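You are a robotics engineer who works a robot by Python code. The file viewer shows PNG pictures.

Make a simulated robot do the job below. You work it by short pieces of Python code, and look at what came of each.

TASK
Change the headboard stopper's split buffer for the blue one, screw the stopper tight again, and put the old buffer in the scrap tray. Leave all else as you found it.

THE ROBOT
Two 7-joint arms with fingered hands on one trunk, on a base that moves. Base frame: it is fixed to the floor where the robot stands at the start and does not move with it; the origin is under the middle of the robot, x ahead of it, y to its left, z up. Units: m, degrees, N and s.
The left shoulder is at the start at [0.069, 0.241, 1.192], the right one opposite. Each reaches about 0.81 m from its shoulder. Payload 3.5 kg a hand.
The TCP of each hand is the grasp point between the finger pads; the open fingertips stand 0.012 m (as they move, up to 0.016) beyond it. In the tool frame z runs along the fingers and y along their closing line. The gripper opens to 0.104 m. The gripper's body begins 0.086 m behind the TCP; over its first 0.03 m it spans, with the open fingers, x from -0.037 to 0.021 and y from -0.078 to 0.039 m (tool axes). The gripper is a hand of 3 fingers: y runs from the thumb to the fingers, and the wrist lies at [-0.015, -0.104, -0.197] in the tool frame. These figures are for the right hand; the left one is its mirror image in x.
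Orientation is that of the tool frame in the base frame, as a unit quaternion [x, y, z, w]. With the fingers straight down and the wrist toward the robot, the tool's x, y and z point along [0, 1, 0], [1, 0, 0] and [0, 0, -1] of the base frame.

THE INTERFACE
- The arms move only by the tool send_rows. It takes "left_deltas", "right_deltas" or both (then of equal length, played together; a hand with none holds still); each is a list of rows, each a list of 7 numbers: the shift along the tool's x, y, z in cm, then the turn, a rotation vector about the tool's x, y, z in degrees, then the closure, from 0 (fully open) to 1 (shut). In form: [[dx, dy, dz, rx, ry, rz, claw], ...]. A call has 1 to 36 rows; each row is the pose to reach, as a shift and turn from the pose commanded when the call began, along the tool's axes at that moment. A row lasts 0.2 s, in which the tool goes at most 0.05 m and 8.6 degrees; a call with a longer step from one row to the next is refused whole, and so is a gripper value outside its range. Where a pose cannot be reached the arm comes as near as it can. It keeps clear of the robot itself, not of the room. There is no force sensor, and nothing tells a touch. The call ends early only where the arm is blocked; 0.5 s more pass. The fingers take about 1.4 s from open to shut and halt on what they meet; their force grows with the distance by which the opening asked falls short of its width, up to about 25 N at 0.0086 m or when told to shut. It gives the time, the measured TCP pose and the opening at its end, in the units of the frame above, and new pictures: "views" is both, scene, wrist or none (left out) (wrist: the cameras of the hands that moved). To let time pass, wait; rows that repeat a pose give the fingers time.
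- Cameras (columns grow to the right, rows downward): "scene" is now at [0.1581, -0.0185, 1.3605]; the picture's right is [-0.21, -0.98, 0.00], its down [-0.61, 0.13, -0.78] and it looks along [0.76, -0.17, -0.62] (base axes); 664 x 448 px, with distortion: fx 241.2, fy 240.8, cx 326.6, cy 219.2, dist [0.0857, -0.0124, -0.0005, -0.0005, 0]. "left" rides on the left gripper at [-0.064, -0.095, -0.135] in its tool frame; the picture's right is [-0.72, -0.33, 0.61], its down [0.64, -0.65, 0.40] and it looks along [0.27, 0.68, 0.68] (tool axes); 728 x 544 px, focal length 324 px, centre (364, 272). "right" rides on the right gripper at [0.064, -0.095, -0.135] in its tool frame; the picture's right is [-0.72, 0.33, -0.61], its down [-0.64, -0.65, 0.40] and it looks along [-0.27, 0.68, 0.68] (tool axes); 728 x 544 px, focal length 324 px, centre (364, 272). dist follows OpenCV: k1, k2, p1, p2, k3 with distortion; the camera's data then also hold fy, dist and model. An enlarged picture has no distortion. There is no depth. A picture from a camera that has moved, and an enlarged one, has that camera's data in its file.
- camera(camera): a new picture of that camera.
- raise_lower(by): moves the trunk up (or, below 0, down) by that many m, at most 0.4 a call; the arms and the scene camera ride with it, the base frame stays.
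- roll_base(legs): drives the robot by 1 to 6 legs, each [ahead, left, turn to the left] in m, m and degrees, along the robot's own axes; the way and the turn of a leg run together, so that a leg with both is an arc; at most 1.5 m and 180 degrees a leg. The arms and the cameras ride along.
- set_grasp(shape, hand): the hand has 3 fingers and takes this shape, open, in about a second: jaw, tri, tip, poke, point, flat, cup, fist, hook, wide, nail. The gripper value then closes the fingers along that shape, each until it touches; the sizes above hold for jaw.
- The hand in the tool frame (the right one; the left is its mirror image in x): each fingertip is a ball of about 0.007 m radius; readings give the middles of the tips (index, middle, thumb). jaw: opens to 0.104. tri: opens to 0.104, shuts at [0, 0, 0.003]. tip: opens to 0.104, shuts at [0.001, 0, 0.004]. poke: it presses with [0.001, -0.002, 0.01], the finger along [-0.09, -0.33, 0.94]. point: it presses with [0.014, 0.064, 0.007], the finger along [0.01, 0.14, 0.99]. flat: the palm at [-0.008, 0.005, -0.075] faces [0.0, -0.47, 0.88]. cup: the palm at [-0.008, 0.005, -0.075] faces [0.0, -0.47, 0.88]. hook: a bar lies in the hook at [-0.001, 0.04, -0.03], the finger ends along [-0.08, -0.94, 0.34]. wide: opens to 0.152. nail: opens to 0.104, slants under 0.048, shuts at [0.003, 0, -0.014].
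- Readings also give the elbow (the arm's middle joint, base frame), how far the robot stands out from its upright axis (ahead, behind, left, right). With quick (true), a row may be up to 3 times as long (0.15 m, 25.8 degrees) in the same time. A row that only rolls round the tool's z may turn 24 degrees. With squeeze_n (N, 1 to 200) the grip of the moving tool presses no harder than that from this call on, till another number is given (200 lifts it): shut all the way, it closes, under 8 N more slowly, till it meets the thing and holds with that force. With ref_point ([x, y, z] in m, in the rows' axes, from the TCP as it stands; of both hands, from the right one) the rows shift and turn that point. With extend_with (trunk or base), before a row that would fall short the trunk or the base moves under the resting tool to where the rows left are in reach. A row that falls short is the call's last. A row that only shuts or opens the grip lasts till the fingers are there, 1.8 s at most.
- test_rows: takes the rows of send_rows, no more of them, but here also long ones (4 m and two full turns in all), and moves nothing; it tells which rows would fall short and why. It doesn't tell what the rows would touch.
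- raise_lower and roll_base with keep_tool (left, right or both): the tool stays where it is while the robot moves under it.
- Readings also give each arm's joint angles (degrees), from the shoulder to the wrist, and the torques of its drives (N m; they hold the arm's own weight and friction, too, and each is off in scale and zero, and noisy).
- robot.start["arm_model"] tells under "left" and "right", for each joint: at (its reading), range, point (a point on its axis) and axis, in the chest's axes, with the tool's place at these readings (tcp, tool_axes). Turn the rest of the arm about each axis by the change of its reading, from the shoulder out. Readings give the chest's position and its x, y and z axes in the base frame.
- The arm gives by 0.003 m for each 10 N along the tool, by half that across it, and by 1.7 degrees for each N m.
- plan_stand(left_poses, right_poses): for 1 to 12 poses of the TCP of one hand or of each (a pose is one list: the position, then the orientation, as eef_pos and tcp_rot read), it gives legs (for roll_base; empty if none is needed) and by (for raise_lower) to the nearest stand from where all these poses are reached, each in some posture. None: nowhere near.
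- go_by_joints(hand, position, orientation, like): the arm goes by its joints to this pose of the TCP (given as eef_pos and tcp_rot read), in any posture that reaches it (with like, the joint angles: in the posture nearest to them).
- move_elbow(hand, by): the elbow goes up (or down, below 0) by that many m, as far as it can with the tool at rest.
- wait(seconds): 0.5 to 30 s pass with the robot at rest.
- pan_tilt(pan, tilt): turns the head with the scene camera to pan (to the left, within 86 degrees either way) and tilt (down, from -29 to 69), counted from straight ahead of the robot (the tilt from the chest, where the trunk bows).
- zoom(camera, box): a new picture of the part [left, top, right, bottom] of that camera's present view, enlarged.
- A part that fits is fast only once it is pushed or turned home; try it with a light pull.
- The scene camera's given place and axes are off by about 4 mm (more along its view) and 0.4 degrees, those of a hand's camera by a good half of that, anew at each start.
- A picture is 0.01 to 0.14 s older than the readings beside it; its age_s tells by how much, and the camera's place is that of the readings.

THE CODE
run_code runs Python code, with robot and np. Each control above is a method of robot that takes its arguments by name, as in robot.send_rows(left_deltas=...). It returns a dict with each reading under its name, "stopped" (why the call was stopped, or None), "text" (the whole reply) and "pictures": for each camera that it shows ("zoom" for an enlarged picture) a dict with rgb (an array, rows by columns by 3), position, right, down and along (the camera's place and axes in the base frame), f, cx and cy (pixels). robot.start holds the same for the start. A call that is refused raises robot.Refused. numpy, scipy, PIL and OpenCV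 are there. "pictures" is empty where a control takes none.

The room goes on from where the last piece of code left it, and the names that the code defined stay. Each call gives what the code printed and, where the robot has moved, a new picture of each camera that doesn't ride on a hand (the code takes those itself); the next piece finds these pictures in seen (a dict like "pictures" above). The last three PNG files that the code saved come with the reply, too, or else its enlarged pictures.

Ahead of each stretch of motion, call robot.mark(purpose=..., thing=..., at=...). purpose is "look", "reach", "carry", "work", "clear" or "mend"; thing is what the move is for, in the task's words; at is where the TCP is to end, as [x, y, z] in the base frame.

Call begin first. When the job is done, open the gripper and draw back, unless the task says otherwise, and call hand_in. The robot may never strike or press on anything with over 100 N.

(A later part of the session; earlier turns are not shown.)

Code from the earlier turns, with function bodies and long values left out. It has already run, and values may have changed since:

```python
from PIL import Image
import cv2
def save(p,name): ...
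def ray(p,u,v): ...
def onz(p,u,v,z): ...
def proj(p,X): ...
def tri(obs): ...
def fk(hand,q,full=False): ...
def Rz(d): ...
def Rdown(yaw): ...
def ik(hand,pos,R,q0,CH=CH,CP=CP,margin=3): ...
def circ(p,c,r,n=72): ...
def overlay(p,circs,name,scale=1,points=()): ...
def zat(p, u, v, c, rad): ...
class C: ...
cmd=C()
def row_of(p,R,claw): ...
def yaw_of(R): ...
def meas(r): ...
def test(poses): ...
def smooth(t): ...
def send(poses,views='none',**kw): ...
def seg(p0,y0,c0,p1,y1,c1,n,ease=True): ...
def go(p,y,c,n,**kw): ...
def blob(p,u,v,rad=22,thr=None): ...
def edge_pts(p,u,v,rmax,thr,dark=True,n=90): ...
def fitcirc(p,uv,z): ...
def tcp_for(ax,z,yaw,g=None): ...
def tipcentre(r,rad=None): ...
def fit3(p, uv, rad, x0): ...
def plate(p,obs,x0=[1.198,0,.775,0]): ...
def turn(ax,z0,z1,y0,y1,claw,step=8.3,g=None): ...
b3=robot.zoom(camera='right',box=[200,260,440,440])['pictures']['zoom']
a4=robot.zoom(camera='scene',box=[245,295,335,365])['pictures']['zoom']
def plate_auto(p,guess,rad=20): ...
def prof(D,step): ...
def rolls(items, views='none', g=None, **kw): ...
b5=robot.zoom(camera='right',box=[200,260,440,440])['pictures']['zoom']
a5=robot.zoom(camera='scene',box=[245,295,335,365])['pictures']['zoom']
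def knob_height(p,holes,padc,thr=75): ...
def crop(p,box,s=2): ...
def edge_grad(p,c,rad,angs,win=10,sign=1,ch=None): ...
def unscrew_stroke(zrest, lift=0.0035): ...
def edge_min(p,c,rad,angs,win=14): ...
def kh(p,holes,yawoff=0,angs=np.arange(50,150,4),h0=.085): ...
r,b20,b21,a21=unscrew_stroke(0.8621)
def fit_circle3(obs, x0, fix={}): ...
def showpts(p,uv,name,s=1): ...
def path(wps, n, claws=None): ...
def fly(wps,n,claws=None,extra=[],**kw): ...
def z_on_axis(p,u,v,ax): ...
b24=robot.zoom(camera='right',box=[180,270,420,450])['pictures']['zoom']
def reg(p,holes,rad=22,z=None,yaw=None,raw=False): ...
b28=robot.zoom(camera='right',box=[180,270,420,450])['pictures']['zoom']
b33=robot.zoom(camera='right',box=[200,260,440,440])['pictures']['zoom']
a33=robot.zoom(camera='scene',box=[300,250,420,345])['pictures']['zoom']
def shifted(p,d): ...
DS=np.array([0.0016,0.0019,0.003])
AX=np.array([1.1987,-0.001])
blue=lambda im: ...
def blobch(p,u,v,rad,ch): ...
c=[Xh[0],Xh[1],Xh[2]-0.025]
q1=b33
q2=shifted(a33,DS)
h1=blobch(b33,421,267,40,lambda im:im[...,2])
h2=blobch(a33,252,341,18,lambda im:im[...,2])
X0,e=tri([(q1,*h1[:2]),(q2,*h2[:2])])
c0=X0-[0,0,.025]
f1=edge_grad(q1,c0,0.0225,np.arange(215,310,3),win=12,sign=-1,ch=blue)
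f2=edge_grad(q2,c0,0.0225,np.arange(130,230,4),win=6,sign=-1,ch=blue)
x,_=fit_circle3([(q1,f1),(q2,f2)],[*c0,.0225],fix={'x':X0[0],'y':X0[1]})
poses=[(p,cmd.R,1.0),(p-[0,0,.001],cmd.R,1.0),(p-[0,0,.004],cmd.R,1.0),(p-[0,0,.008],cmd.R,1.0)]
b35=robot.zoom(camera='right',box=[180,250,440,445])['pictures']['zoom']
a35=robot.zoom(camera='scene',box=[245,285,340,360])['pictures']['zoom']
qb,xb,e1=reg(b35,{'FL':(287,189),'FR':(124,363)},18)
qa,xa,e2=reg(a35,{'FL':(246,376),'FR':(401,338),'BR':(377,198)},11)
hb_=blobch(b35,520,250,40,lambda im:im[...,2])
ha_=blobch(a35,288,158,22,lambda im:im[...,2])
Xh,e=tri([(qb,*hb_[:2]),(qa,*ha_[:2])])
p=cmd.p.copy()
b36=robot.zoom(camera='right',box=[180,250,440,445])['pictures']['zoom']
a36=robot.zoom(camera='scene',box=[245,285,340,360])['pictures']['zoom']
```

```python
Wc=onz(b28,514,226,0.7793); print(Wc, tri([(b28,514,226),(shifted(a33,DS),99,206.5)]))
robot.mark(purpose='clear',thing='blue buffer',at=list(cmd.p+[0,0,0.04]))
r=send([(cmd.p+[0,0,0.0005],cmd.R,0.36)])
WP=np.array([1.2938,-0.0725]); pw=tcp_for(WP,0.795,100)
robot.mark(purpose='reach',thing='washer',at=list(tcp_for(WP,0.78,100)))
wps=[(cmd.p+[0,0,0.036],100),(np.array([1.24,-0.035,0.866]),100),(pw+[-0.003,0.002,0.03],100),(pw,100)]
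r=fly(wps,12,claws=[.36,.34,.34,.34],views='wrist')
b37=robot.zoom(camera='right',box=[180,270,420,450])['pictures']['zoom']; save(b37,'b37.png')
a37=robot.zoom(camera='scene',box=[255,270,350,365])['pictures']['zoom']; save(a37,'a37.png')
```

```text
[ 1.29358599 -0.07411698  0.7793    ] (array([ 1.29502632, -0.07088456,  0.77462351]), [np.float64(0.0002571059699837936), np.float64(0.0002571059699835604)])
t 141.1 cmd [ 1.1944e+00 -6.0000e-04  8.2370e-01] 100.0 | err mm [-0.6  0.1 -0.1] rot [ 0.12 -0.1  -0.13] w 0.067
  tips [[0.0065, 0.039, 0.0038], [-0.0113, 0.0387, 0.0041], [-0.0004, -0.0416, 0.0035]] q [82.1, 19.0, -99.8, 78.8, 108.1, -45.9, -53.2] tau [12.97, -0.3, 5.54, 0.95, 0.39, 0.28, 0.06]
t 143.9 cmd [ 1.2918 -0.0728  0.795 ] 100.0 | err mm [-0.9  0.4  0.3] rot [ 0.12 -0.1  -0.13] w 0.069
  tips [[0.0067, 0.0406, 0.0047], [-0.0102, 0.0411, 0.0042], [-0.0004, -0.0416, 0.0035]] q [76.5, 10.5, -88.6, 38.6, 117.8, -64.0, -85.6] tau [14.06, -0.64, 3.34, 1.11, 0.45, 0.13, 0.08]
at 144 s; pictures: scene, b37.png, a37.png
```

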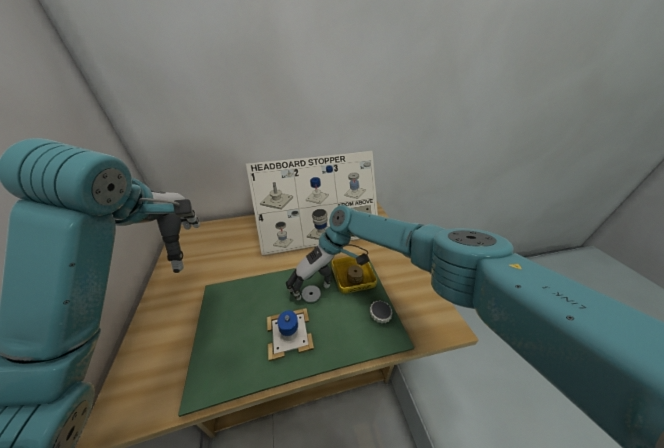

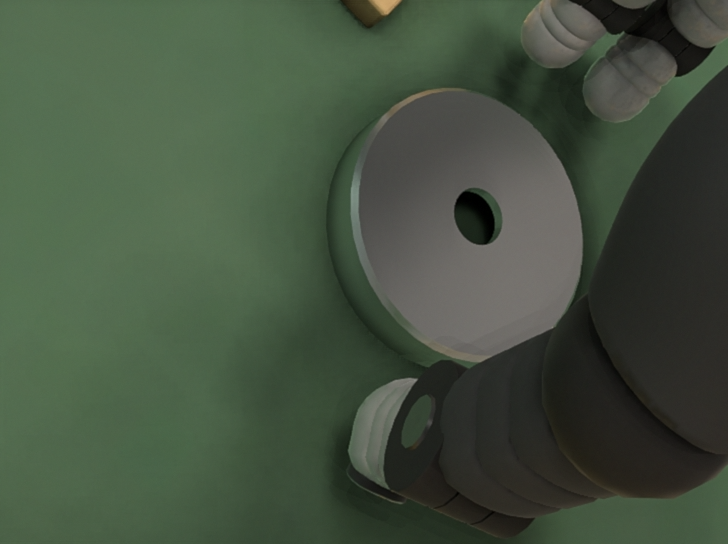

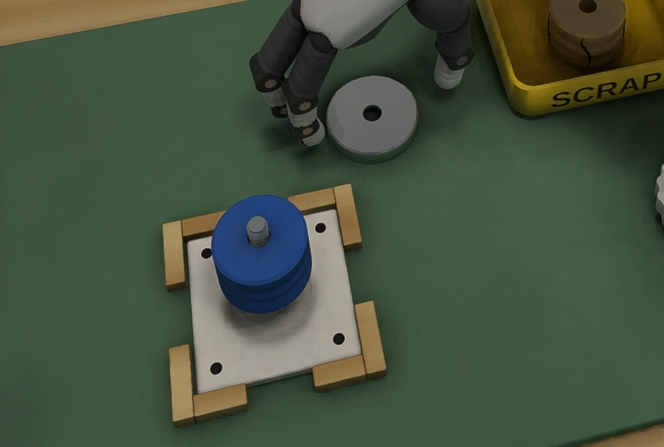

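```python
green=lambda im:im[...,1]-im[...,0]*.5-im[...,2]*.5
print(tri([(b37,478.3,216),(shifted(a37,DS),372,113)]))
for z in (0.775,0.777,0.779,0.781):
    c=onz(b37,478.3,216,z); e=edge_grad(b37,c-[0,0,.001],0.0264,np.arange(-10,165,4),win=10,sign=1,ch=green)
    print(z,c.round(4),fit_circle3([(b37,e)],[c[0],c[1],z-.001,.0264],fix={'z':z-.001}))
c=onz(b24,456,240,0.7753+0.059); e=edge_grad(b24,c-[0,0,.001],0.0264,np.arange(20,165,4),win=14,sign=1,ch=green); print(fit_circle3([(b24,e)],[c[0],c[1],c[2]-.001,.0264],fix={'z':c[2]-.001}))
```

```text
(array([ 1.29117554, -0.07045701,  0.78031512]), [np.float64(0.00029029579799807505), np.float64(0.000290295797997736)])
0.775 [ 1.2931 -0.0665  0.775 ] (array([ 1.2935, -0.0655,  0.774 ,  0.0263]), np.float64(0.07))
0.777 [ 1.2925 -0.0679  0.777 ] (array([ 1.2929, -0.0669,  0.776 ,  0.0259]), np.float64(0.07))
0.779 [ 1.2919 -0.0693  0.779 ] (array([ 1.2923, -0.0683,  0.778 ,  0.0256]), np.float64(0.08))
0.781 [ 1.2912 -0.0707  0.781 ] (array([ 1.2917, -0.0697,  0.78  ,  0.0253]), np.float64(0.09))
(array([ 1.1989, -0.0012,  0.8333,  0.0268]), np.float64(0.08))
at 144 s; pictures: none, as the robot has not moved
```

```python
w1=robot.zoom(camera='right',box=[280,285,390,400])['pictures']['zoom']; save(w1,'w1.png')
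w2=robot.zoom(camera='scene',box=[285,272,339,314])['pictures']['zoom']; save(w2,'w2.png')
for z in (0.775,0.779):
    c=onz(b37,478.3,216,z)
    def side(z2,rr): return circ(b37,[c[0],c[1],z2],rr,360)[:,0].min()
    from scipy.optimize import brentq
    rr=brentq(lambda rr:side(z,rr)-359,.02,.03)
    print(z,'top face r',rr,[ (u,round(z-brentq(lambda z2:side(z2,rr+.0008)-u,.75,.8),4)) for u in (351,328)])
```

```text
0.775 top face r 0.026114628887859453 [(351, 0.0015), (328, 0.0107)]
0.779 top face r 0.02545013451412253 [(351, 0.0015), (328, 0.0104)]
at 144 s; pictures: w1.png, w2.png
```

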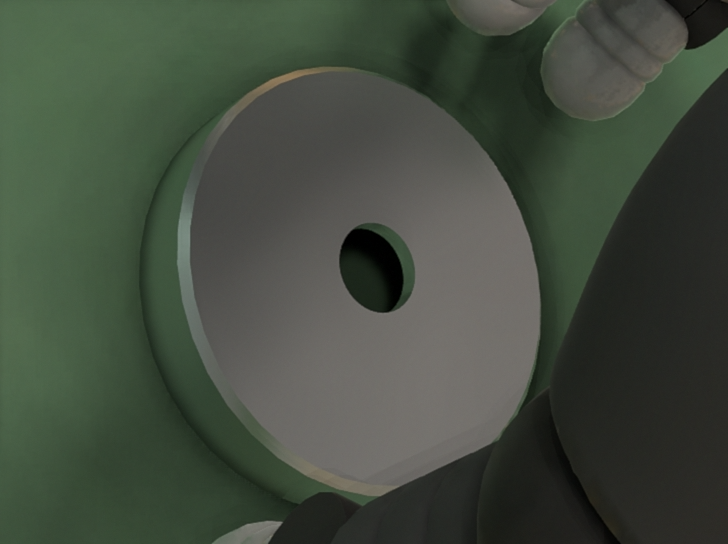

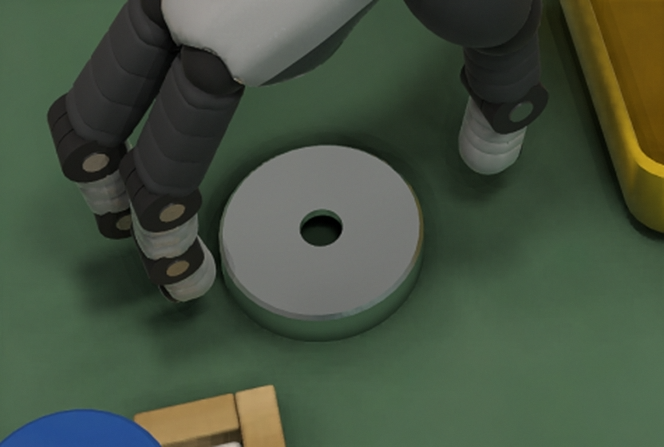

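```python
WP=np.array([1.2924,-0.0693]); pw=tcp_for(WP,0.7803,100)
robot.mark(purpose='reach',thing='washer',at=list(pw))
r=fly([(pw,100)],4,claws=[.37],extra=[1.0],squeeze_n=14,views='wrist'); print(tipcentre(r))
b38=robot.zoom(camera='right',box=[180,270,420,450])['pictures']['zoom']; save(b38,'b38.png')
assert 0.038<r['right_grip_width']<0.052
robot.mark(purpose='carry',thing='washer',at=list(tcp_for(AX,0.836,100)))
r=fly([(cmd.p+[0,0,0.016],100)],3,views='wrist'); print(tipcentre(r))
b39=robot.zoom(camera='right',box=[180,270,420,450])['pictures']['zoom']; save(b39,'b39.png')
w3=robot.zoom(camera='scene',box=[285,268,339,310])['pictures']['zoom']; save(w3,'w3.png')
```

```text
t 146.0 cmd [ 1.2904 -0.0696  0.7803] 100.0 | err mm [-0.1 -0.2  0.3] rot [ 0.12 -0.1  -0.13] w 0.0475
  tips [[0.0057, 0.0301, 0.0038], [-0.0109, 0.0286, 0.004], [0.0005, -0.0336, 0.0034]] q [74.9, 8.1, -87.9, 34.1, 117.6, -64.1, -88.3] tau [13.91, -0.03, 2.9, 0.8, 0.33, 0.03, 0.03]
[ 0.00018877 -0.00151235  0.03208916]
t 147.0 cmd [ 1.2904 -0.0696  0.7963] 100.0 | err mm [-0.3  0.7 -0.5] rot [ 0.01 -0.11 -0.02] w 0.0428
  tips [[0.0057, 0.0289, 0.0042], [-0.0109, 0.0286, 0.004], [-0.0002, -0.032, 0.0033]] q [77.3, 10.4, -91.3, 38.9, 120.2, -62.9, -85.7] tau [14.45, -0.29, 3.99, 0.75, 0.55, -0.05, 0.05]
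[-0.00206083 -0.00108393  0.03097203]
at 147 s; pictures: scene, b38.png, b39.png, w3.png
```

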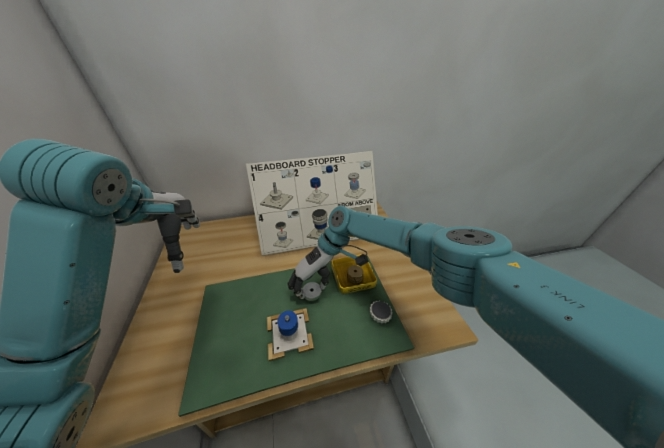

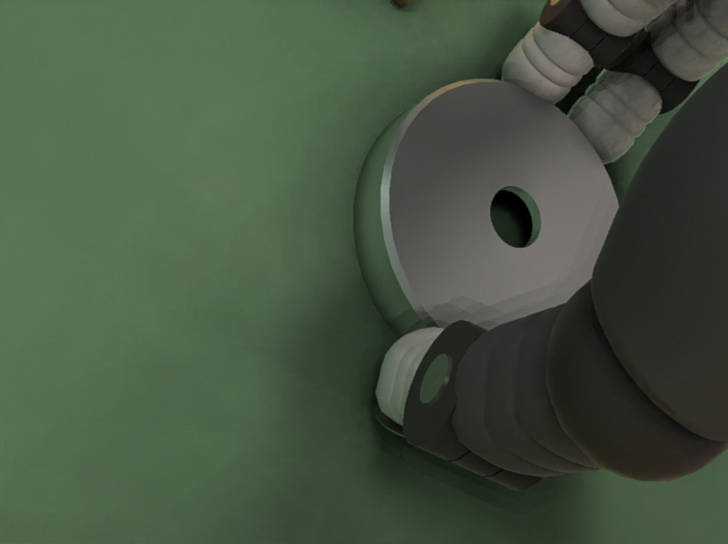

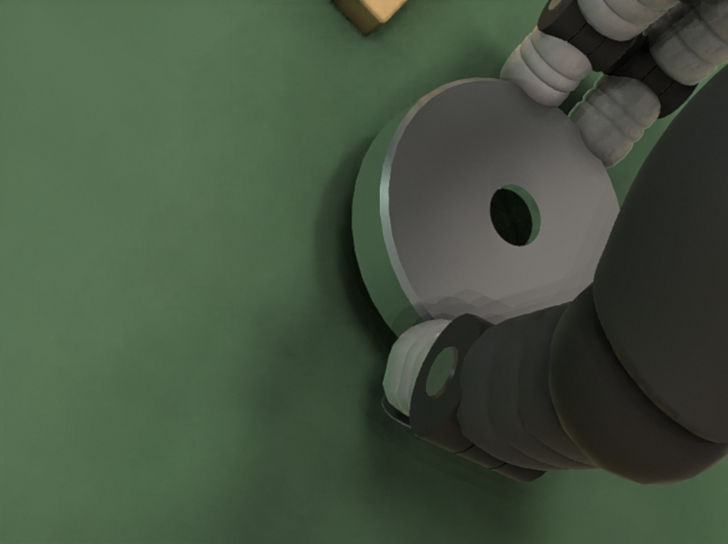

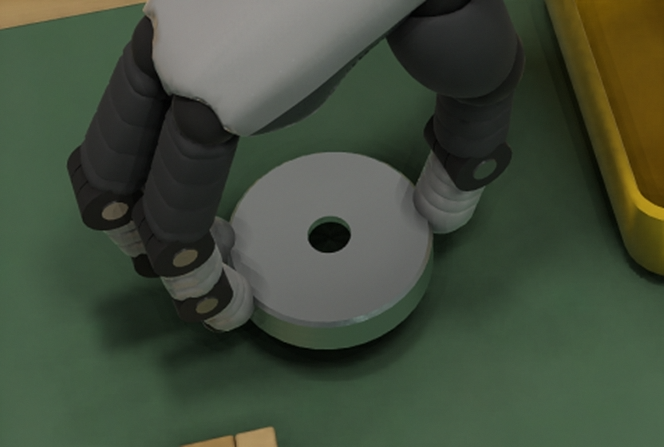

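```python
AX=np.array([1.1965,-0.001]); GW=np.array([-0.002,-0.0011,0]); ph=tcp_for(AX,0.852,100,GW)
wps=[(cmd.p+[-0.008,0.006,0.035],100),(np.array([1.235,-0.03,0.868]),100),(ph+[0.002,-0.001,0.012],100),(ph,100)]
r=fly(wps,14,views='wrist')
b40=robot.zoom(camera='right',box=[180,270,420,450])['pictures']['zoom']; save(b40,'b40.png')
a40=robot.zoom(camera='scene',box=[245,285,340,360])['pictures']['zoom']; save(a40,'a40.png')
```

```text
t 150.2 cmd [ 1.1943e+00 -3.0000e-04  8.5200e-01] 100.0 | err mm [-0.8 -0.9  0.2] rot [0.1  0.12 0.1 ] w 0.0428
  tips [[0.0057, 0.0289, 0.0042], [-0.0109, 0.0286, 0.004], [-0.0002, -0.032, 0.0033]] q [85.8, 20.1, -100.0, 82.0, 109.5, -47.1, -50.6] tau [12.92, -0.65, 5.49, 1.0, 0.31, 0.39, 0.07]
at 150 s; pictures: scene, b40.png, a40.png
```

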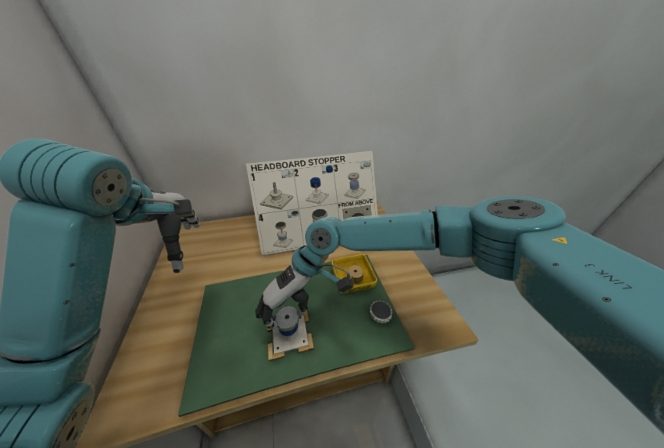

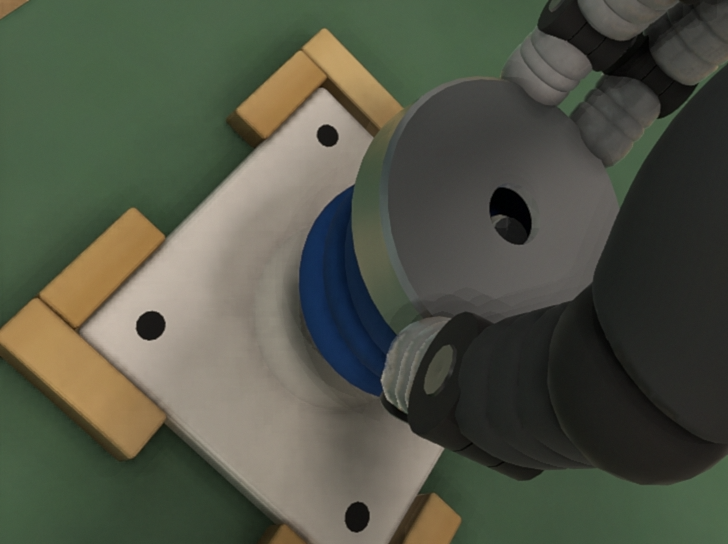

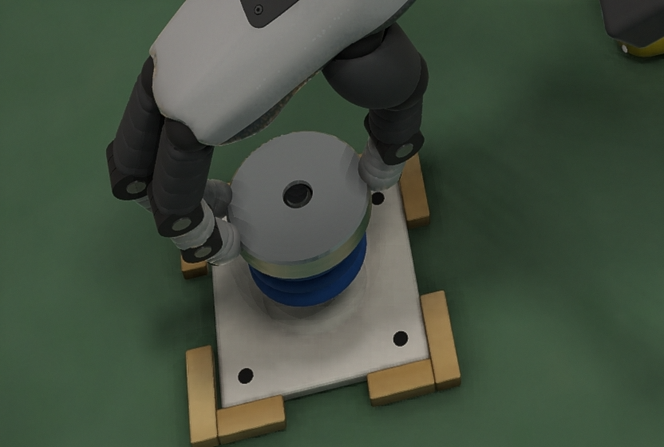

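```python
qb,xb,e1=reg(b40,{'FL':(328,135),'FR':(151,325),'BR':(357,517)},19); qa,xa,e2=reg(a40,{'FL':(246,376),'FR':(401,338)},11,z=0.7733)
Xh,e=tri([(qb,514.5,214.5),(qa,297.5,193.5)]); print(xb,e1,xa,e2,'hole',Xh.round(4),e)
print('tip px',proj(qb,[0,0,.067]),proj(qa,[0,0,.067]))
Image.fromarray(np.hstack([crop(b40,(465,165,565,265),5),crop(a40,(273,169,323,219),10)])).save('c1.png')
```

```text
[ 1.199  -0.0024  0.7745  1.3754] 0.15 [ 1.1973 -0.0049  0.7733  1.3563] 0.06 hole [-0.0043 -0.0005  0.0743] [np.float64(0.00012997947419764362), np.float64(0.00012997947419769523)]
tip px [509.02363574 239.85908845] [297.06774008 193.93556083]
at 150 s; pictures: c1.png
```

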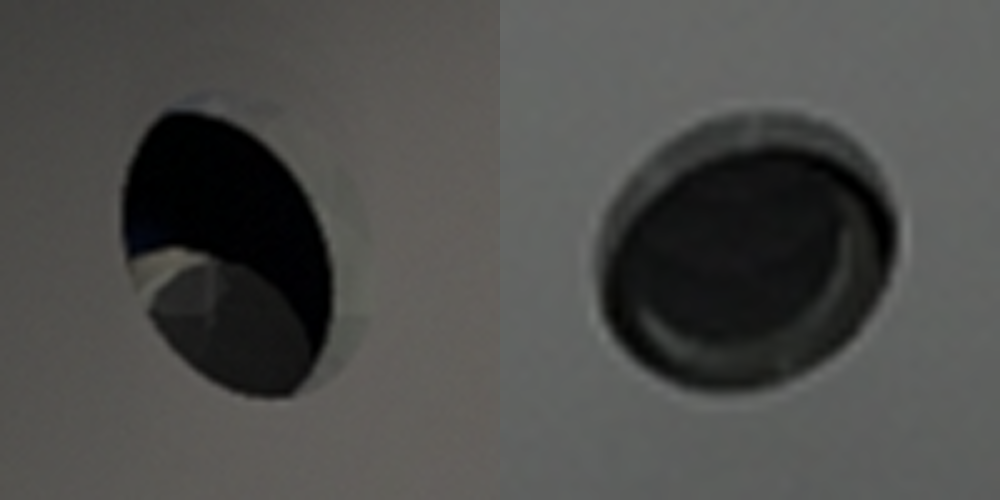

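```python
p=cmd.p+[0.0039,0.0005,0]
poses=[(p,cmd.R,1.0),(p-[0,0,.001],cmd.R,1.0),(p-[0,0,.004],cmd.R,1.0),(p-[0,0,.0075],cmd.R,1.0)]
r=send(poses,views='wrist')
b41=robot.zoom(camera='right',box=[180,270,420,450])['pictures']['zoom']; save(b41,'b41.png')
a41=robot.zoom(camera='scene',box=[245,285,340,360])['pictures']['zoom']; save(a41,'a41.png')
```

```text
t 151.3 cmd [1.1982e+00 2.0000e-04 8.4450e-01] 100.0 | err mm [-0.2  0.9  0.7] rot [0.1  0.12 0.1 ] w 0.0428
  tips [[0.0057, 0.0289, 0.0042], [-0.0109, 0.0286, 0.004], [-0.0002, -0.032, 0.0033]] q [84.8, 19.2, -99.5, 79.8, 109.7, -47.5, -52.1] tau [12.88, -0.67, 5.69, 0.79, 0.36, 0.38, 0.04]
at 151 s; pictures: scene, b41.png, a41.png
```

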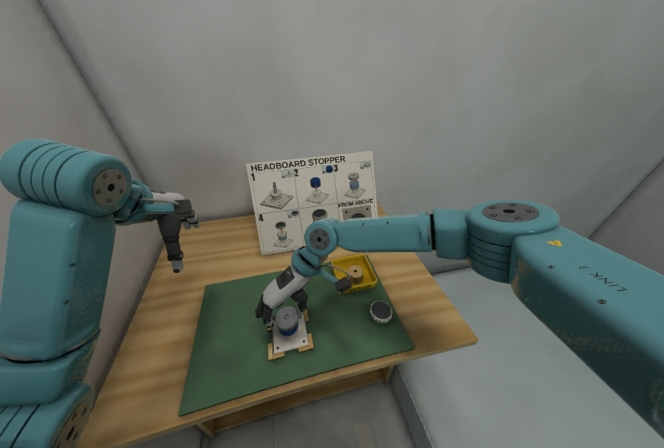

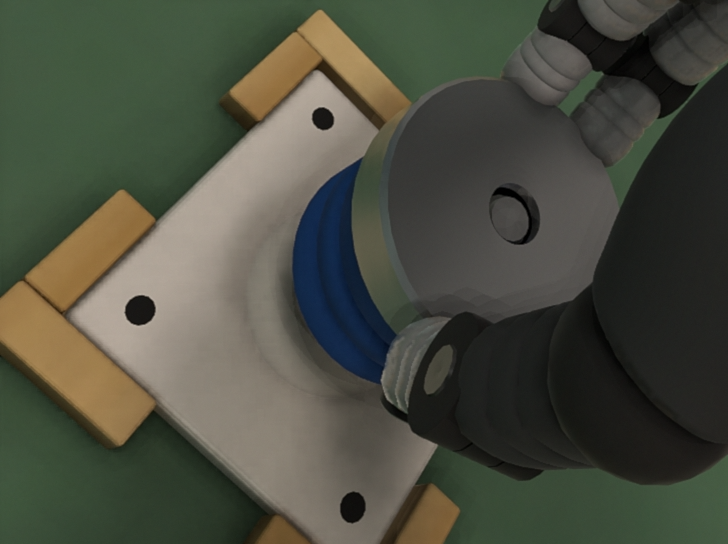

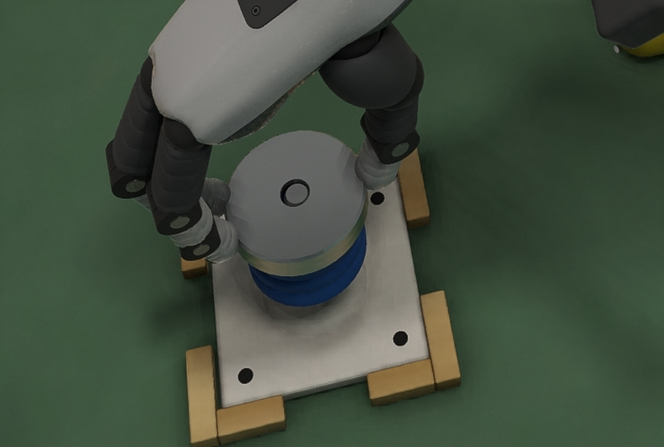

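```python
p=cmd.p+[0,-0.0006,0]; 
poses=[(p-[0,0,d],cmd.R,1.0) for d in (.0015,.0045,.0075,.0092)]
r=send(poses,views='wrist')
b42=robot.zoom(camera='right',box=[180,270,420,450])['pictures']['zoom']; save(b42,'b42.png')
a42=robot.zoom(camera='scene',box=[245,285,340,360])['pictures']['zoom']; save(a42,'a42.png')
```

```text
t 152.4 cmd [ 1.1982e+00 -4.0000e-04  8.3530e-01] 100.0 | err mm [-0.3  0.1  0.3] rot [0.09 0.24 0.1 ] w 0.0429
  tips [[0.0057, 0.0289, 0.0042], [-0.0109, 0.0286, 0.004], [-0.0002, -0.032, 0.0033]] q [83.6, 19.1, -99.5, 79.0, 109.4, -47.0, -53.0] tau [11.43, -0.69, 4.96, 0.62, 0.17, 0.29, -0.01]
at 152 s; pictures: scene, b42.png, a42.png
```

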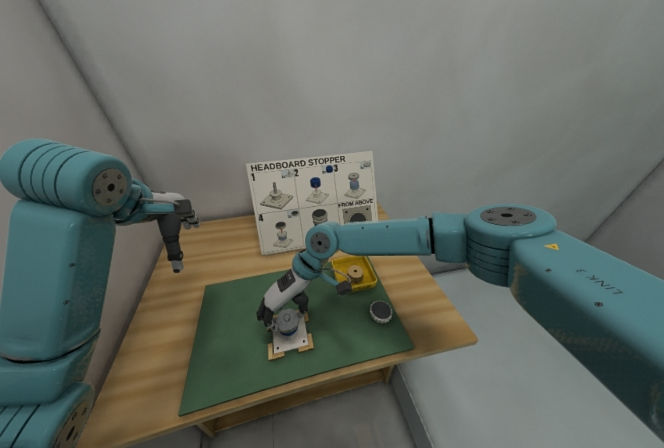

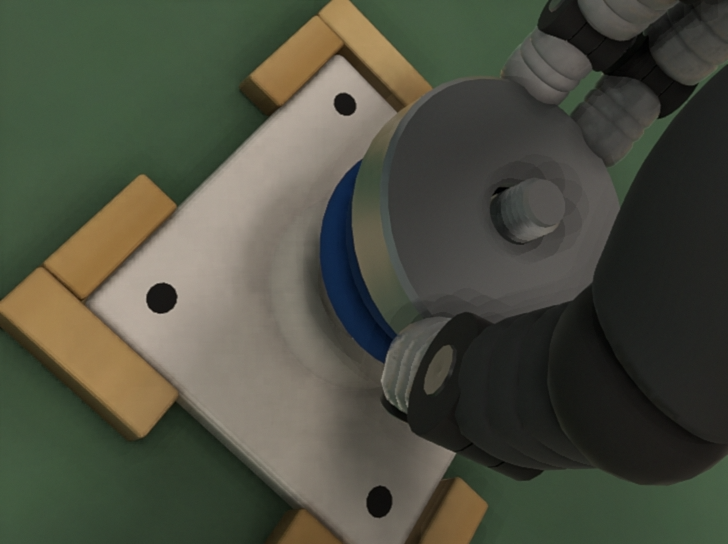

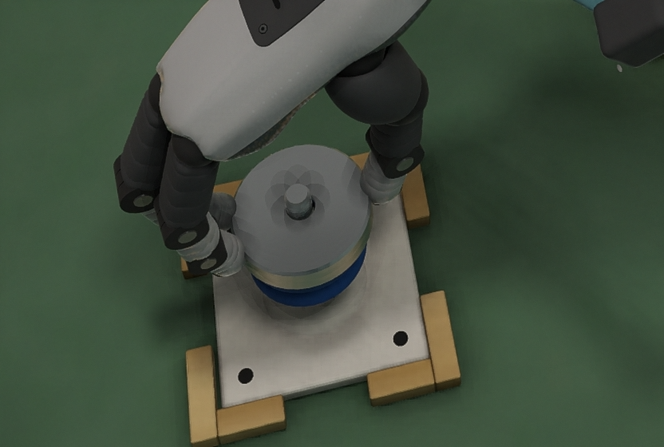

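```python
robot.mark(purpose='clear',thing='washer',at=list(cmd.p+[0,0,0.03]))
r=send([(cmd.p+[0,0,0.0004],cmd.R,0.27)])
KP=np.array([1.1965,-0.2348]); pk=tcp_for(KP,0.812,120)
robot.mark(purpose='reach',thing='stopper knob',at=list(tcp_for(KP,0.789,120)))
wps=[(cmd.p+[0,0,0.028],100),(np.array([1.197,-0.07,0.868]),106),(pk+[0,0.018,0.026],118),(pk,120)]
r=fly(wps,13,views='wrist')
b43=robot.zoom(camera='right',box=[200,260,440,440])['pictures']['zoom']; save(b43,'b43.png')
a43=robot.zoom(camera='scene',box=[345,280,425,345])['pictures']['zoom']; save(a43,'a43.png')
a44=robot.zoom(camera='scene',box=[245,295,335,365])['pictures']['zoom']; save(a44,'a44.png')
```

```text
t 153.7 cmd [ 1.1982e+00 -4.0000e-04  8.3570e-01] 100.0 | err mm [-0.3  0.2 -0.2] rot [0.1  0.12 0.1 ] w 0.0769
  tips [[0.0056, 0.0449, 0.0038], [-0.011, 0.0434, 0.0036], [-0.0005, -0.0456, 0.0027]] q [83.6, 19.1, -99.5, 79.0, 109.3, -47.1, -52.9] tau [13.17, -0.52, 5.45, 1.14, 0.4, 0.34, 0.03]
t 156.8 cmd [ 1.1948 -0.2358  0.812 ] 120.0 | err mm [-1.6  0.7  0. ] rot [ 0.19  0.17 -0.2 ] w 0.0774
  tips [[0.0056, 0.0449, 0.0038], [-0.0113, 0.045, 0.0043], [-0.0005, -0.0456, 0.0027]] q [77.9, 42.7, -93.4, 73.2, 119.7, -72.3, -100.3] tau [11.74, 1.92, 4.95, 0.91, 0.45, -0.05, 0.06]
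at 157 s; pictures: scene, b43.png, a43.png, a44.png
```

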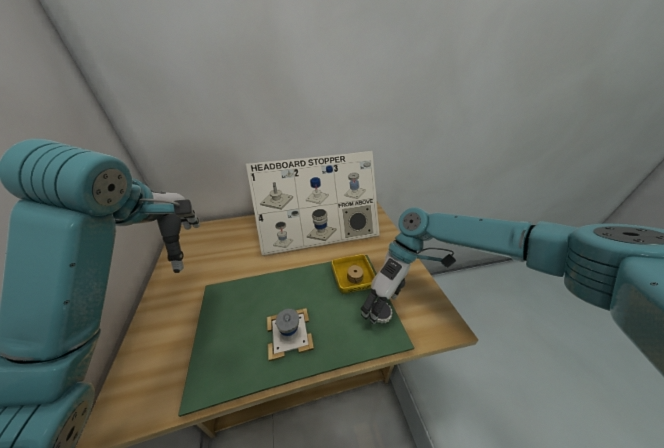

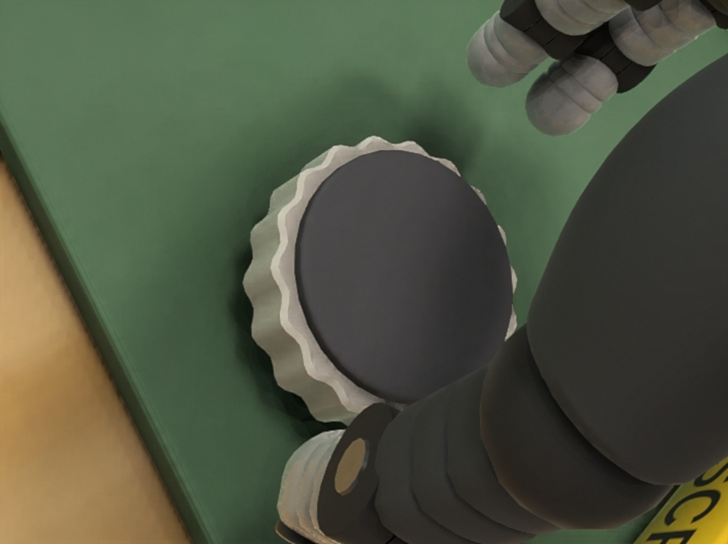

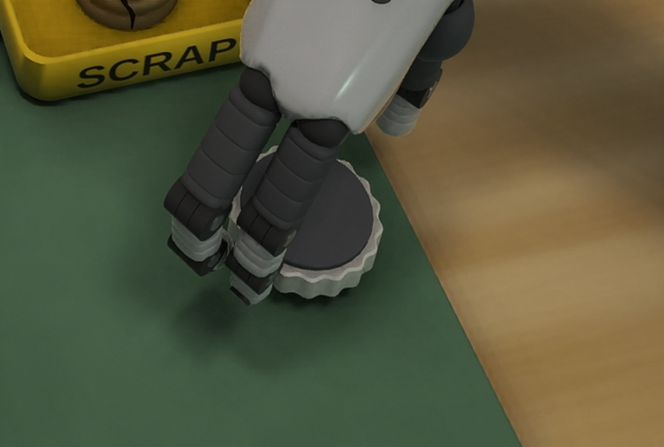

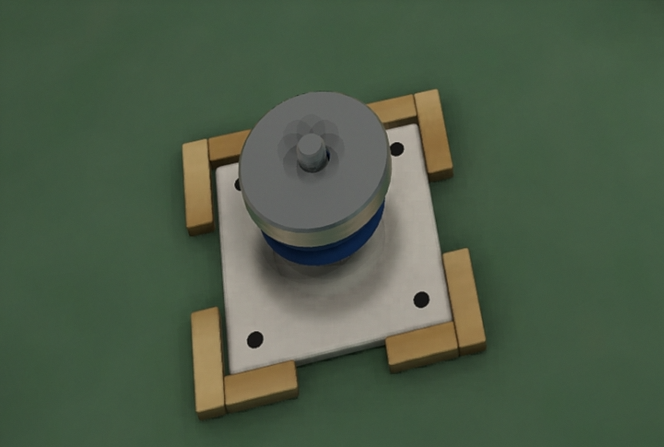

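```python
c=onz(b43,403,275,0.794); e=edge_min(b43,c,0.0243,np.arange(170,300,4),win=14); e2=edge_grad(b43,c,0.0243,np.arange(60,170,4),win=10)
print(c,fit_circle3([(b43,np.vstack([e,e2]))],[*c,.0243],fix={'z':.794}), cmd.p)
x,_=fit_circle3([(b43,np.vstack([e,e2]))],[*c,.0243],fix={'z':.794})
qa,xa,ee=reg(a44,{'FL':(255,339),'FR':(421,299),'BR':(397,149)},11); print(xa,ee)
KP=0.5*(x[:2]+np.array([0.0008,0.0008]))+0.5*KP; print(KP)
pk=tcp_for(KP,0.789,120)
r=fly([(pk,120)],4,claws=[.3],extra=[1.0],squeeze_n=200,views='wrist'); gc=tipcentre(r); print(gc)
b45=robot.zoom(camera='right',box=[200,260,440,440])['pictures']['zoom']; save(b45,'b45.png')
assert 0.038<r['right_grip_width']<0.055
AX=np.array([1.1985,-0.0008]); ph=tcp_for(AX,0.868,159)
robot.mark(purpose='carry',thing='stopper knob',at=list(tcp_for(AX,0.862,159)))
wps=[(cmd.p+[0,0.003,0.035],121),(np.array([1.197,-0.15,0.872]),134),(ph+[0,-0.02,0.012],155),(ph,159)]
r=fly(wps,15,views='wrist'); print(tipcentre(r))
b46=robot.zoom(camera='right',box=[200,260,440,440])['pictures']['zoom']; save(b46,'b46.png')
a46=robot.zoom(camera='scene',box=[245,295,335,365])['pictures']['zoom']; save(a46,'a46.png')
```

```text
[ 1.19643734 -0.23845802  0.794     ] (array([ 1.1968, -0.2363,  0.794 ,  0.0245]), np.float64(0.11)) [ 1.19476795 -0.2358      0.812     ]
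[ 1.1986 -0.0044  0.7708  1.7034] 0.64
[ 1.19705 -0.23515]
t 159.3 cmd [ 1.1953 -0.2362  0.789 ] 120.0 | err mm [-0.4 -0.7 -0.6] rot [0.08 0.14 0.27] w 0.0461
  tips [[0.0056, 0.0275, 0.0039], [-0.0118, 0.0296, 0.0041], [0.0008, -0.0335, 0.0028]] q [77.0, 40.9, -95.9, 69.8, 121.0, -70.6, -103.7] tau [11.98, 1.31, 4.66, 0.55, 0.56, -0.16, 0.06]
[-0.00681267 -0.00221212  0.03220069]
t 162.7 cmd [ 1.1978 -0.0027  0.868 ] 159.0 | err mm [-0.7 -0.5  0.1] rot [-0.06  0.09 -0.19] w 0.0422
  tips [[0.0056, 0.0275, 0.0039], [-0.0118, 0.0296, 0.0041], [-0.0008, -0.0326, 0.0032]] q [85.6, -3.7, -95.0, 41.9, 118.8, -93.3, -114.8] tau [13.87, -1.08, 3.73, 0.65, 0.51, -0.24, 0.11]
[-0.00673603 -0.00157711  0.03158569]
at 163 s; pictures: scene, b45.png, b46.png, a46.png
```

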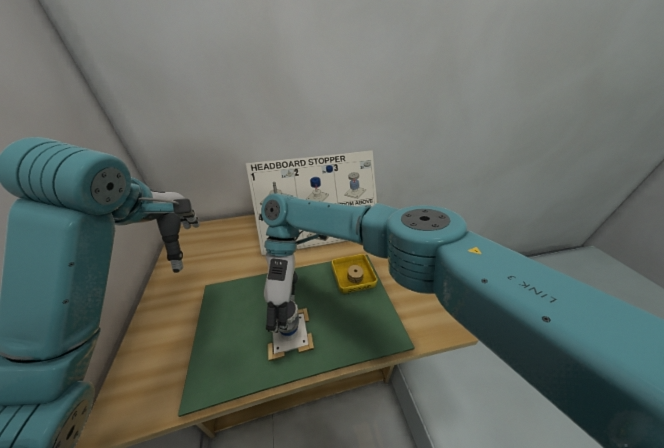

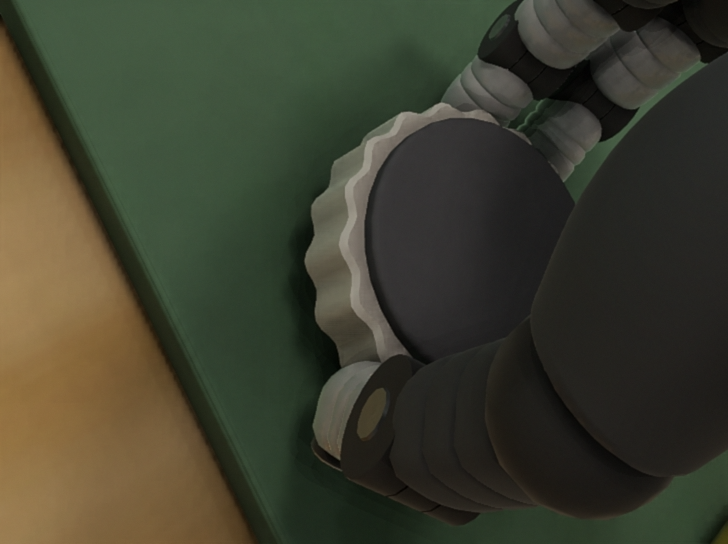

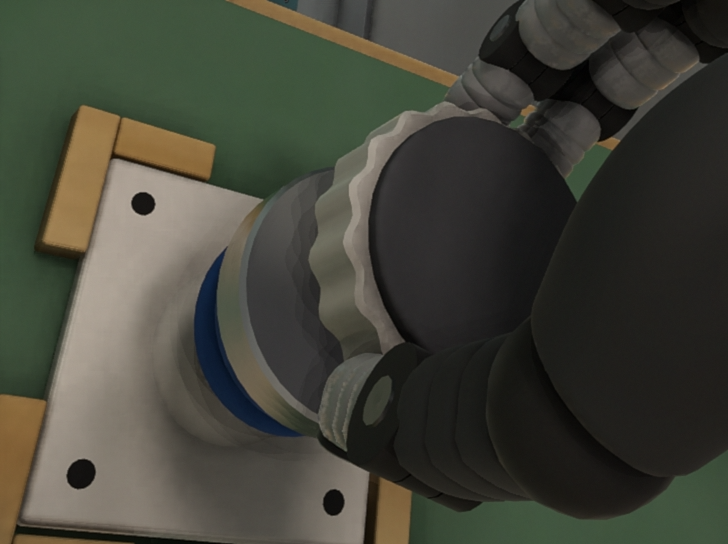

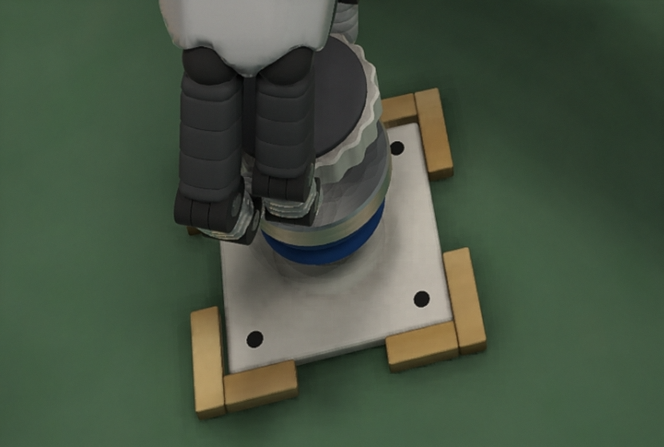

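```python
def knobpose(b,a,hb,ha,h0,name=None,c0=(0,0)):
    qb,xb,e1=reg(b,hb,19); qa,xa,e2=reg(a,ha,11,z=0.7732)
    c=np.array([c0[0],c0[1],h0]); r0=0.0245
    for it,w in enumerate((16,6)):
        ea_=edge_grad(qa,c,r0,np.r_[np.arange(205,350,4)],win=max(4,w//2))
        eb1=edge_min(qb,c,r0,np.arange(225,325,3),win=w+4); eb2=edge_grad(qb,c,r0,np.arange(110,215,3),win=w)
        x,res=fit_circle3([(qb,np.vstack([eb1,eb2])),(qa,ea_)],[*c,r0],fix={'r':r0}); c=x[:3]
    if name: showpts(qb,np.vstack([eb1,eb2]),name+'b.png'); showpts(qa,ea_,name+'a.png')
    print('plate',xb,e1,xa,e2,'| pad',x,res); return x
knobpose(b3,a4,{'FR':(164,178),'BR':(105,455)},{'FL':(254,339),'FR':(420,297)},.084)
knobpose(b5,a5,{'FR':(161,187),'BR':(104,467),'BL':(362,492)},{'FL':(254,339),'FR':(420,295)},.085)
knobpose(b21,a21,{'FR':(141,191),'BR':(81,462),'BL':(335,490)},{'FL':(254,339),'FR':(420,297)},.096)
x=knobpose(b46,a46,{'FR':(143,203),'BR':(81,473),'BL':(333,502)},{'FL':(255,339),'FR':(421,299)},.098,'o')
```

```text
plate [ 1.2003e+00 -1.3000e-03  7.7600e-01  2.1677e+00] 0.0 [ 1.1981 -0.0044  0.7732  1.7643] 0.0 | pad [-0.0009 -0.0001  0.0851  0.0245] 0.27
plate [1.2018e+00 4.0000e-04 7.7640e-01 2.7182e+00] 0.03 [ 1.1984 -0.0038  0.7732  2.7104] 0.08 | pad [0.0001 0.0005 0.0854 0.0245] 0.31
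plate [ 1.2011e+00 -1.7000e-03  7.7710e-01  2.2972e+00] 0.19 [ 1.198  -0.004   0.7732  2.1517] 0.03 | pad [-0.0008  0.0022  0.0951  0.0245] 0.19
plate [ 1.2006e+00 -1.3000e-03  7.7630e-01  1.4215e+00] 0.13 [ 1.1974 -0.0049  0.7732  1.4101] 0.04 | pad [0.0005 0.0013 0.0984 0.0245] 0.2
at 163 s; pictures: ob.png, oa.png
```

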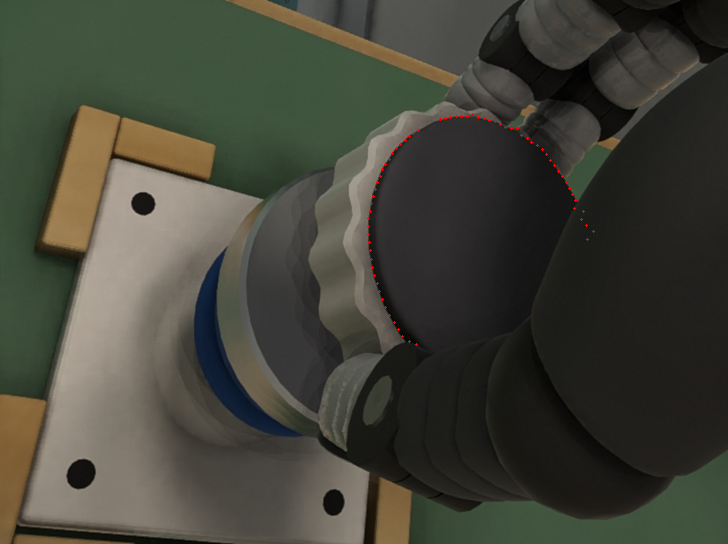

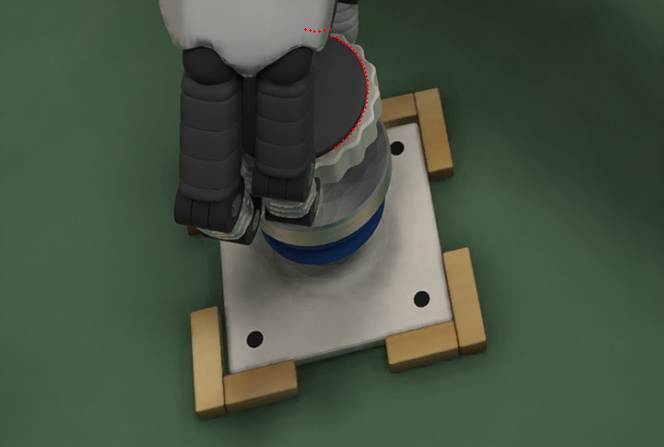

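```python
p=cmd.p+[-0.0008,-0.001,0]
poses=[(p-[0,0,d],cmd.R,1.0) for d in (.001,.004,.007,.0088)]
r=send(poses,views='wrist')
b47=robot.zoom(camera='right',box=[200,260,440,440])['pictures']['zoom']; save(b47,'b47.png')
a47=robot.zoom(camera='scene',box=[245,295,335,365])['pictures']['zoom']; save(a47,'a47.png')
x=knobpose(b47,a47,{'FR':(155,197),'BR':(95,474)},{'FL':(255,339),'FR':(421,299)},.091)
```

```text
t 163.7 cmd [ 1.197  -0.0037  0.8592] 159.0 | err mm [-1.1 -0.2  1.2] rot [ 0.09  0.06 -0.19] w 0.0422
  tips [[0.0056, 0.0275, 0.0039], [-0.0118, 0.0296, 0.0041], [0.0009, -0.0333, 0.0038]] q [84.7, -3.9, -95.1, 41.1, 118.2, -93.0, -115.6] tau [12.74, -1.81, 3.47, 0.11, 0.35, 0.08, -0.05]
plate [ 1.2000e+00 -2.0000e-04  7.7660e-01  1.4255e+00] 0.0 [ 1.1974 -0.0049  0.7732  1.3271] 0.0 | pad [-0.0002  0.0005  0.0901  0.0245] 0.31
at 164 s; pictures: scene, b47.png, a47.png
```

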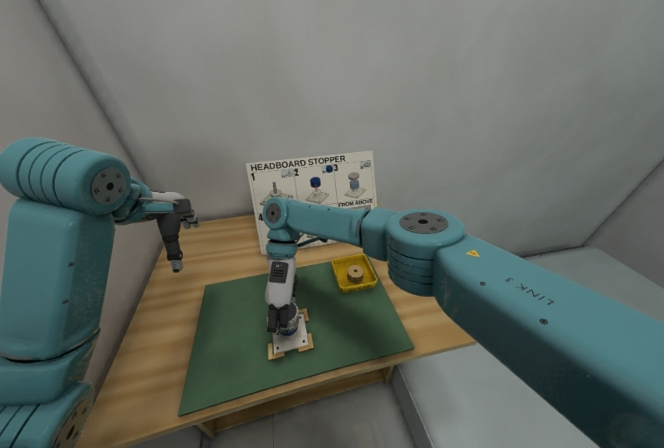

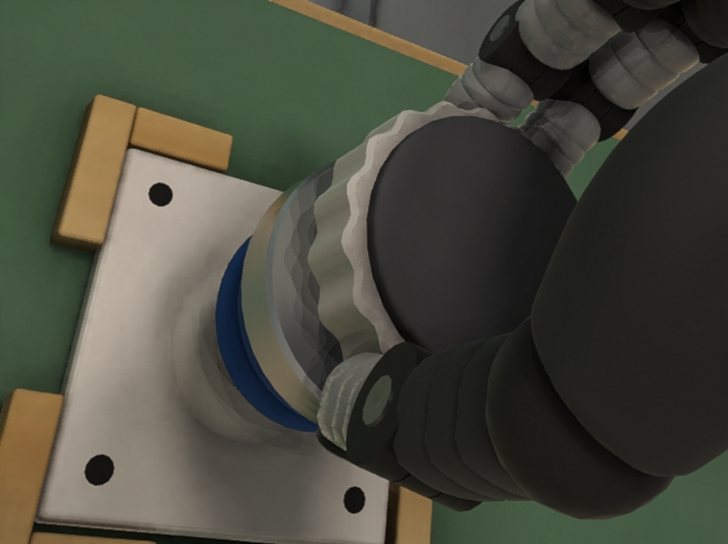

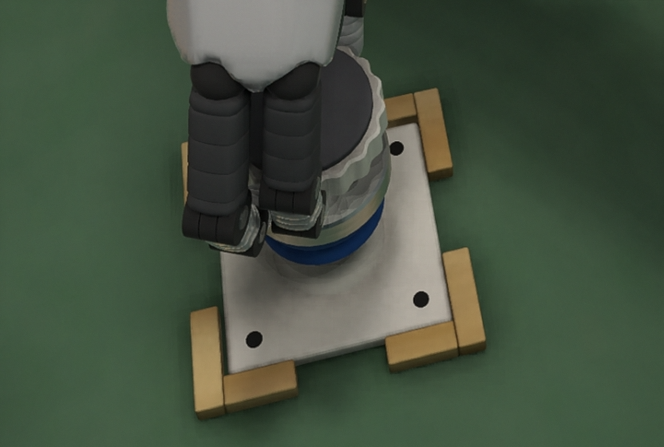

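```python
g1=np.array([-0.004,-0.0008,0])
robot.mark(purpose='work',thing='stopper knob',at=list(tcp_for(AX,0.858,-20)))
items=[(159-179*s,-0.0014*s,1.0) for s in prof(179,9)]
r=rolls(items,views='wrist',g=g1)
b48=robot.zoom(camera='right',box=[200,260,440,440])['pictures']['zoom']; save(b48,'b48.png')
print(kh(b48,{'BL':(165,181),'FL':(100,455)},h0=.088))
```

```text
t 168.6 cmd [1.2013 0.0033 0.8578] -20.0 | err mm [0.5 0.4 3.4] rot [ 0.26 -0.38  0.05] w 0.042
  tips [[0.0056, 0.0275, 0.0039], [-0.0118, 0.0296, 0.0041], [0.0, -0.0331, 0.0031]] q [80.0, 5.5, -97.4, 96.9, 36.9, -98.5, 113.2] tau [9.95, -2.08, 4.47, 1.54, 0.29, -0.14, -0.04]
([1.1951, 0.0058, 2.7069, 0.7947], array([64.68]), np.float64(12.38))
at 169 s; pictures: scene, b48.png
```

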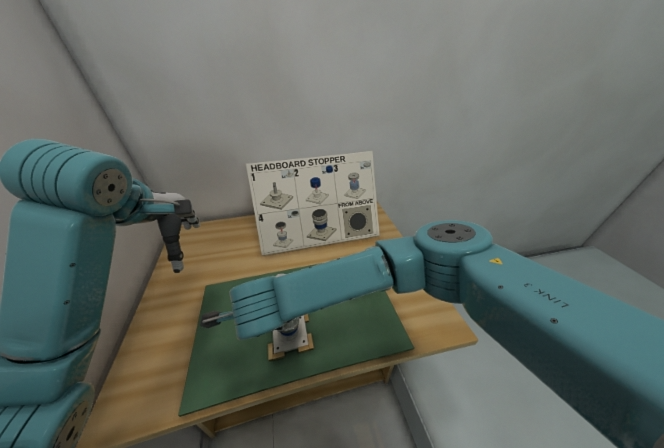

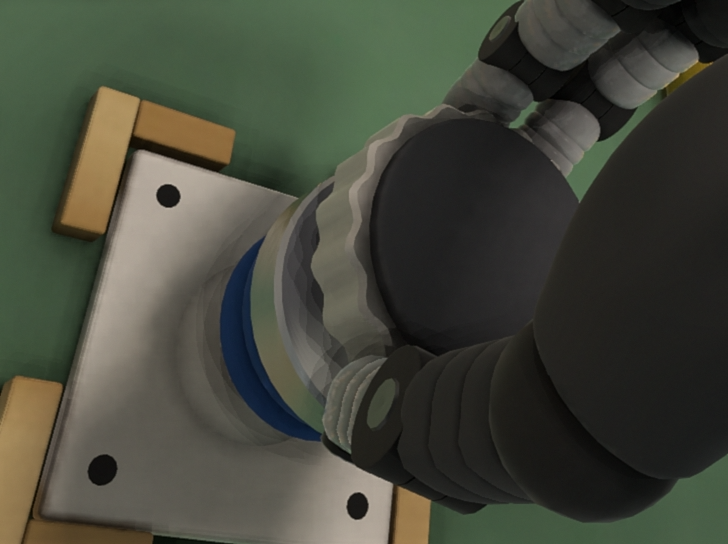

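```python
def find_hole(p,u,v,rad=40):
    g=cv2.GaussianBlur(np.asarray(p['rgb']).astype(np.float32).mean(2),(0,0),3)
    bg=cv2.GaussianBlur(np.asarray(p['rgb']).astype(np.float32).mean(2),(0,0),14); d=(g-bg)
    y0,x0=int(v-rad),int(u-rad); sub=d[y0:y0+2*rad,x0:x0+2*rad]; i=np.unravel_index(np.argmin(sub),sub.shape); return (x0+i[1],y0+i[0])
def kh20(b,h0): return kh(b,{'BL':find_hole(b,167,187,24),'FL':find_hole(b,102,460,26)},h0=h0)
def kh159(b,h0): return kh(b,{'FR':find_hole(b,160,190,24),'BR':find_hole(b,100,465,26)},180,h0=h0)
print(kh20(b48,.089), kh20(b20,.089), kh159(b47,.089))
```

```text
([1.1966, -0.0005, 1.1822, 0.7767], array([88.09]), np.float64(0.09)) ([1.1972, 0.0019, 1.9979, 0.7757], array([89.2]), np.float64(0.05)) ([1.2, -0.0002, 1.4259, 0.7766], array([89.56]), np.float64(0.09))
at 169 s; pictures: none, as the robot has not moved
```

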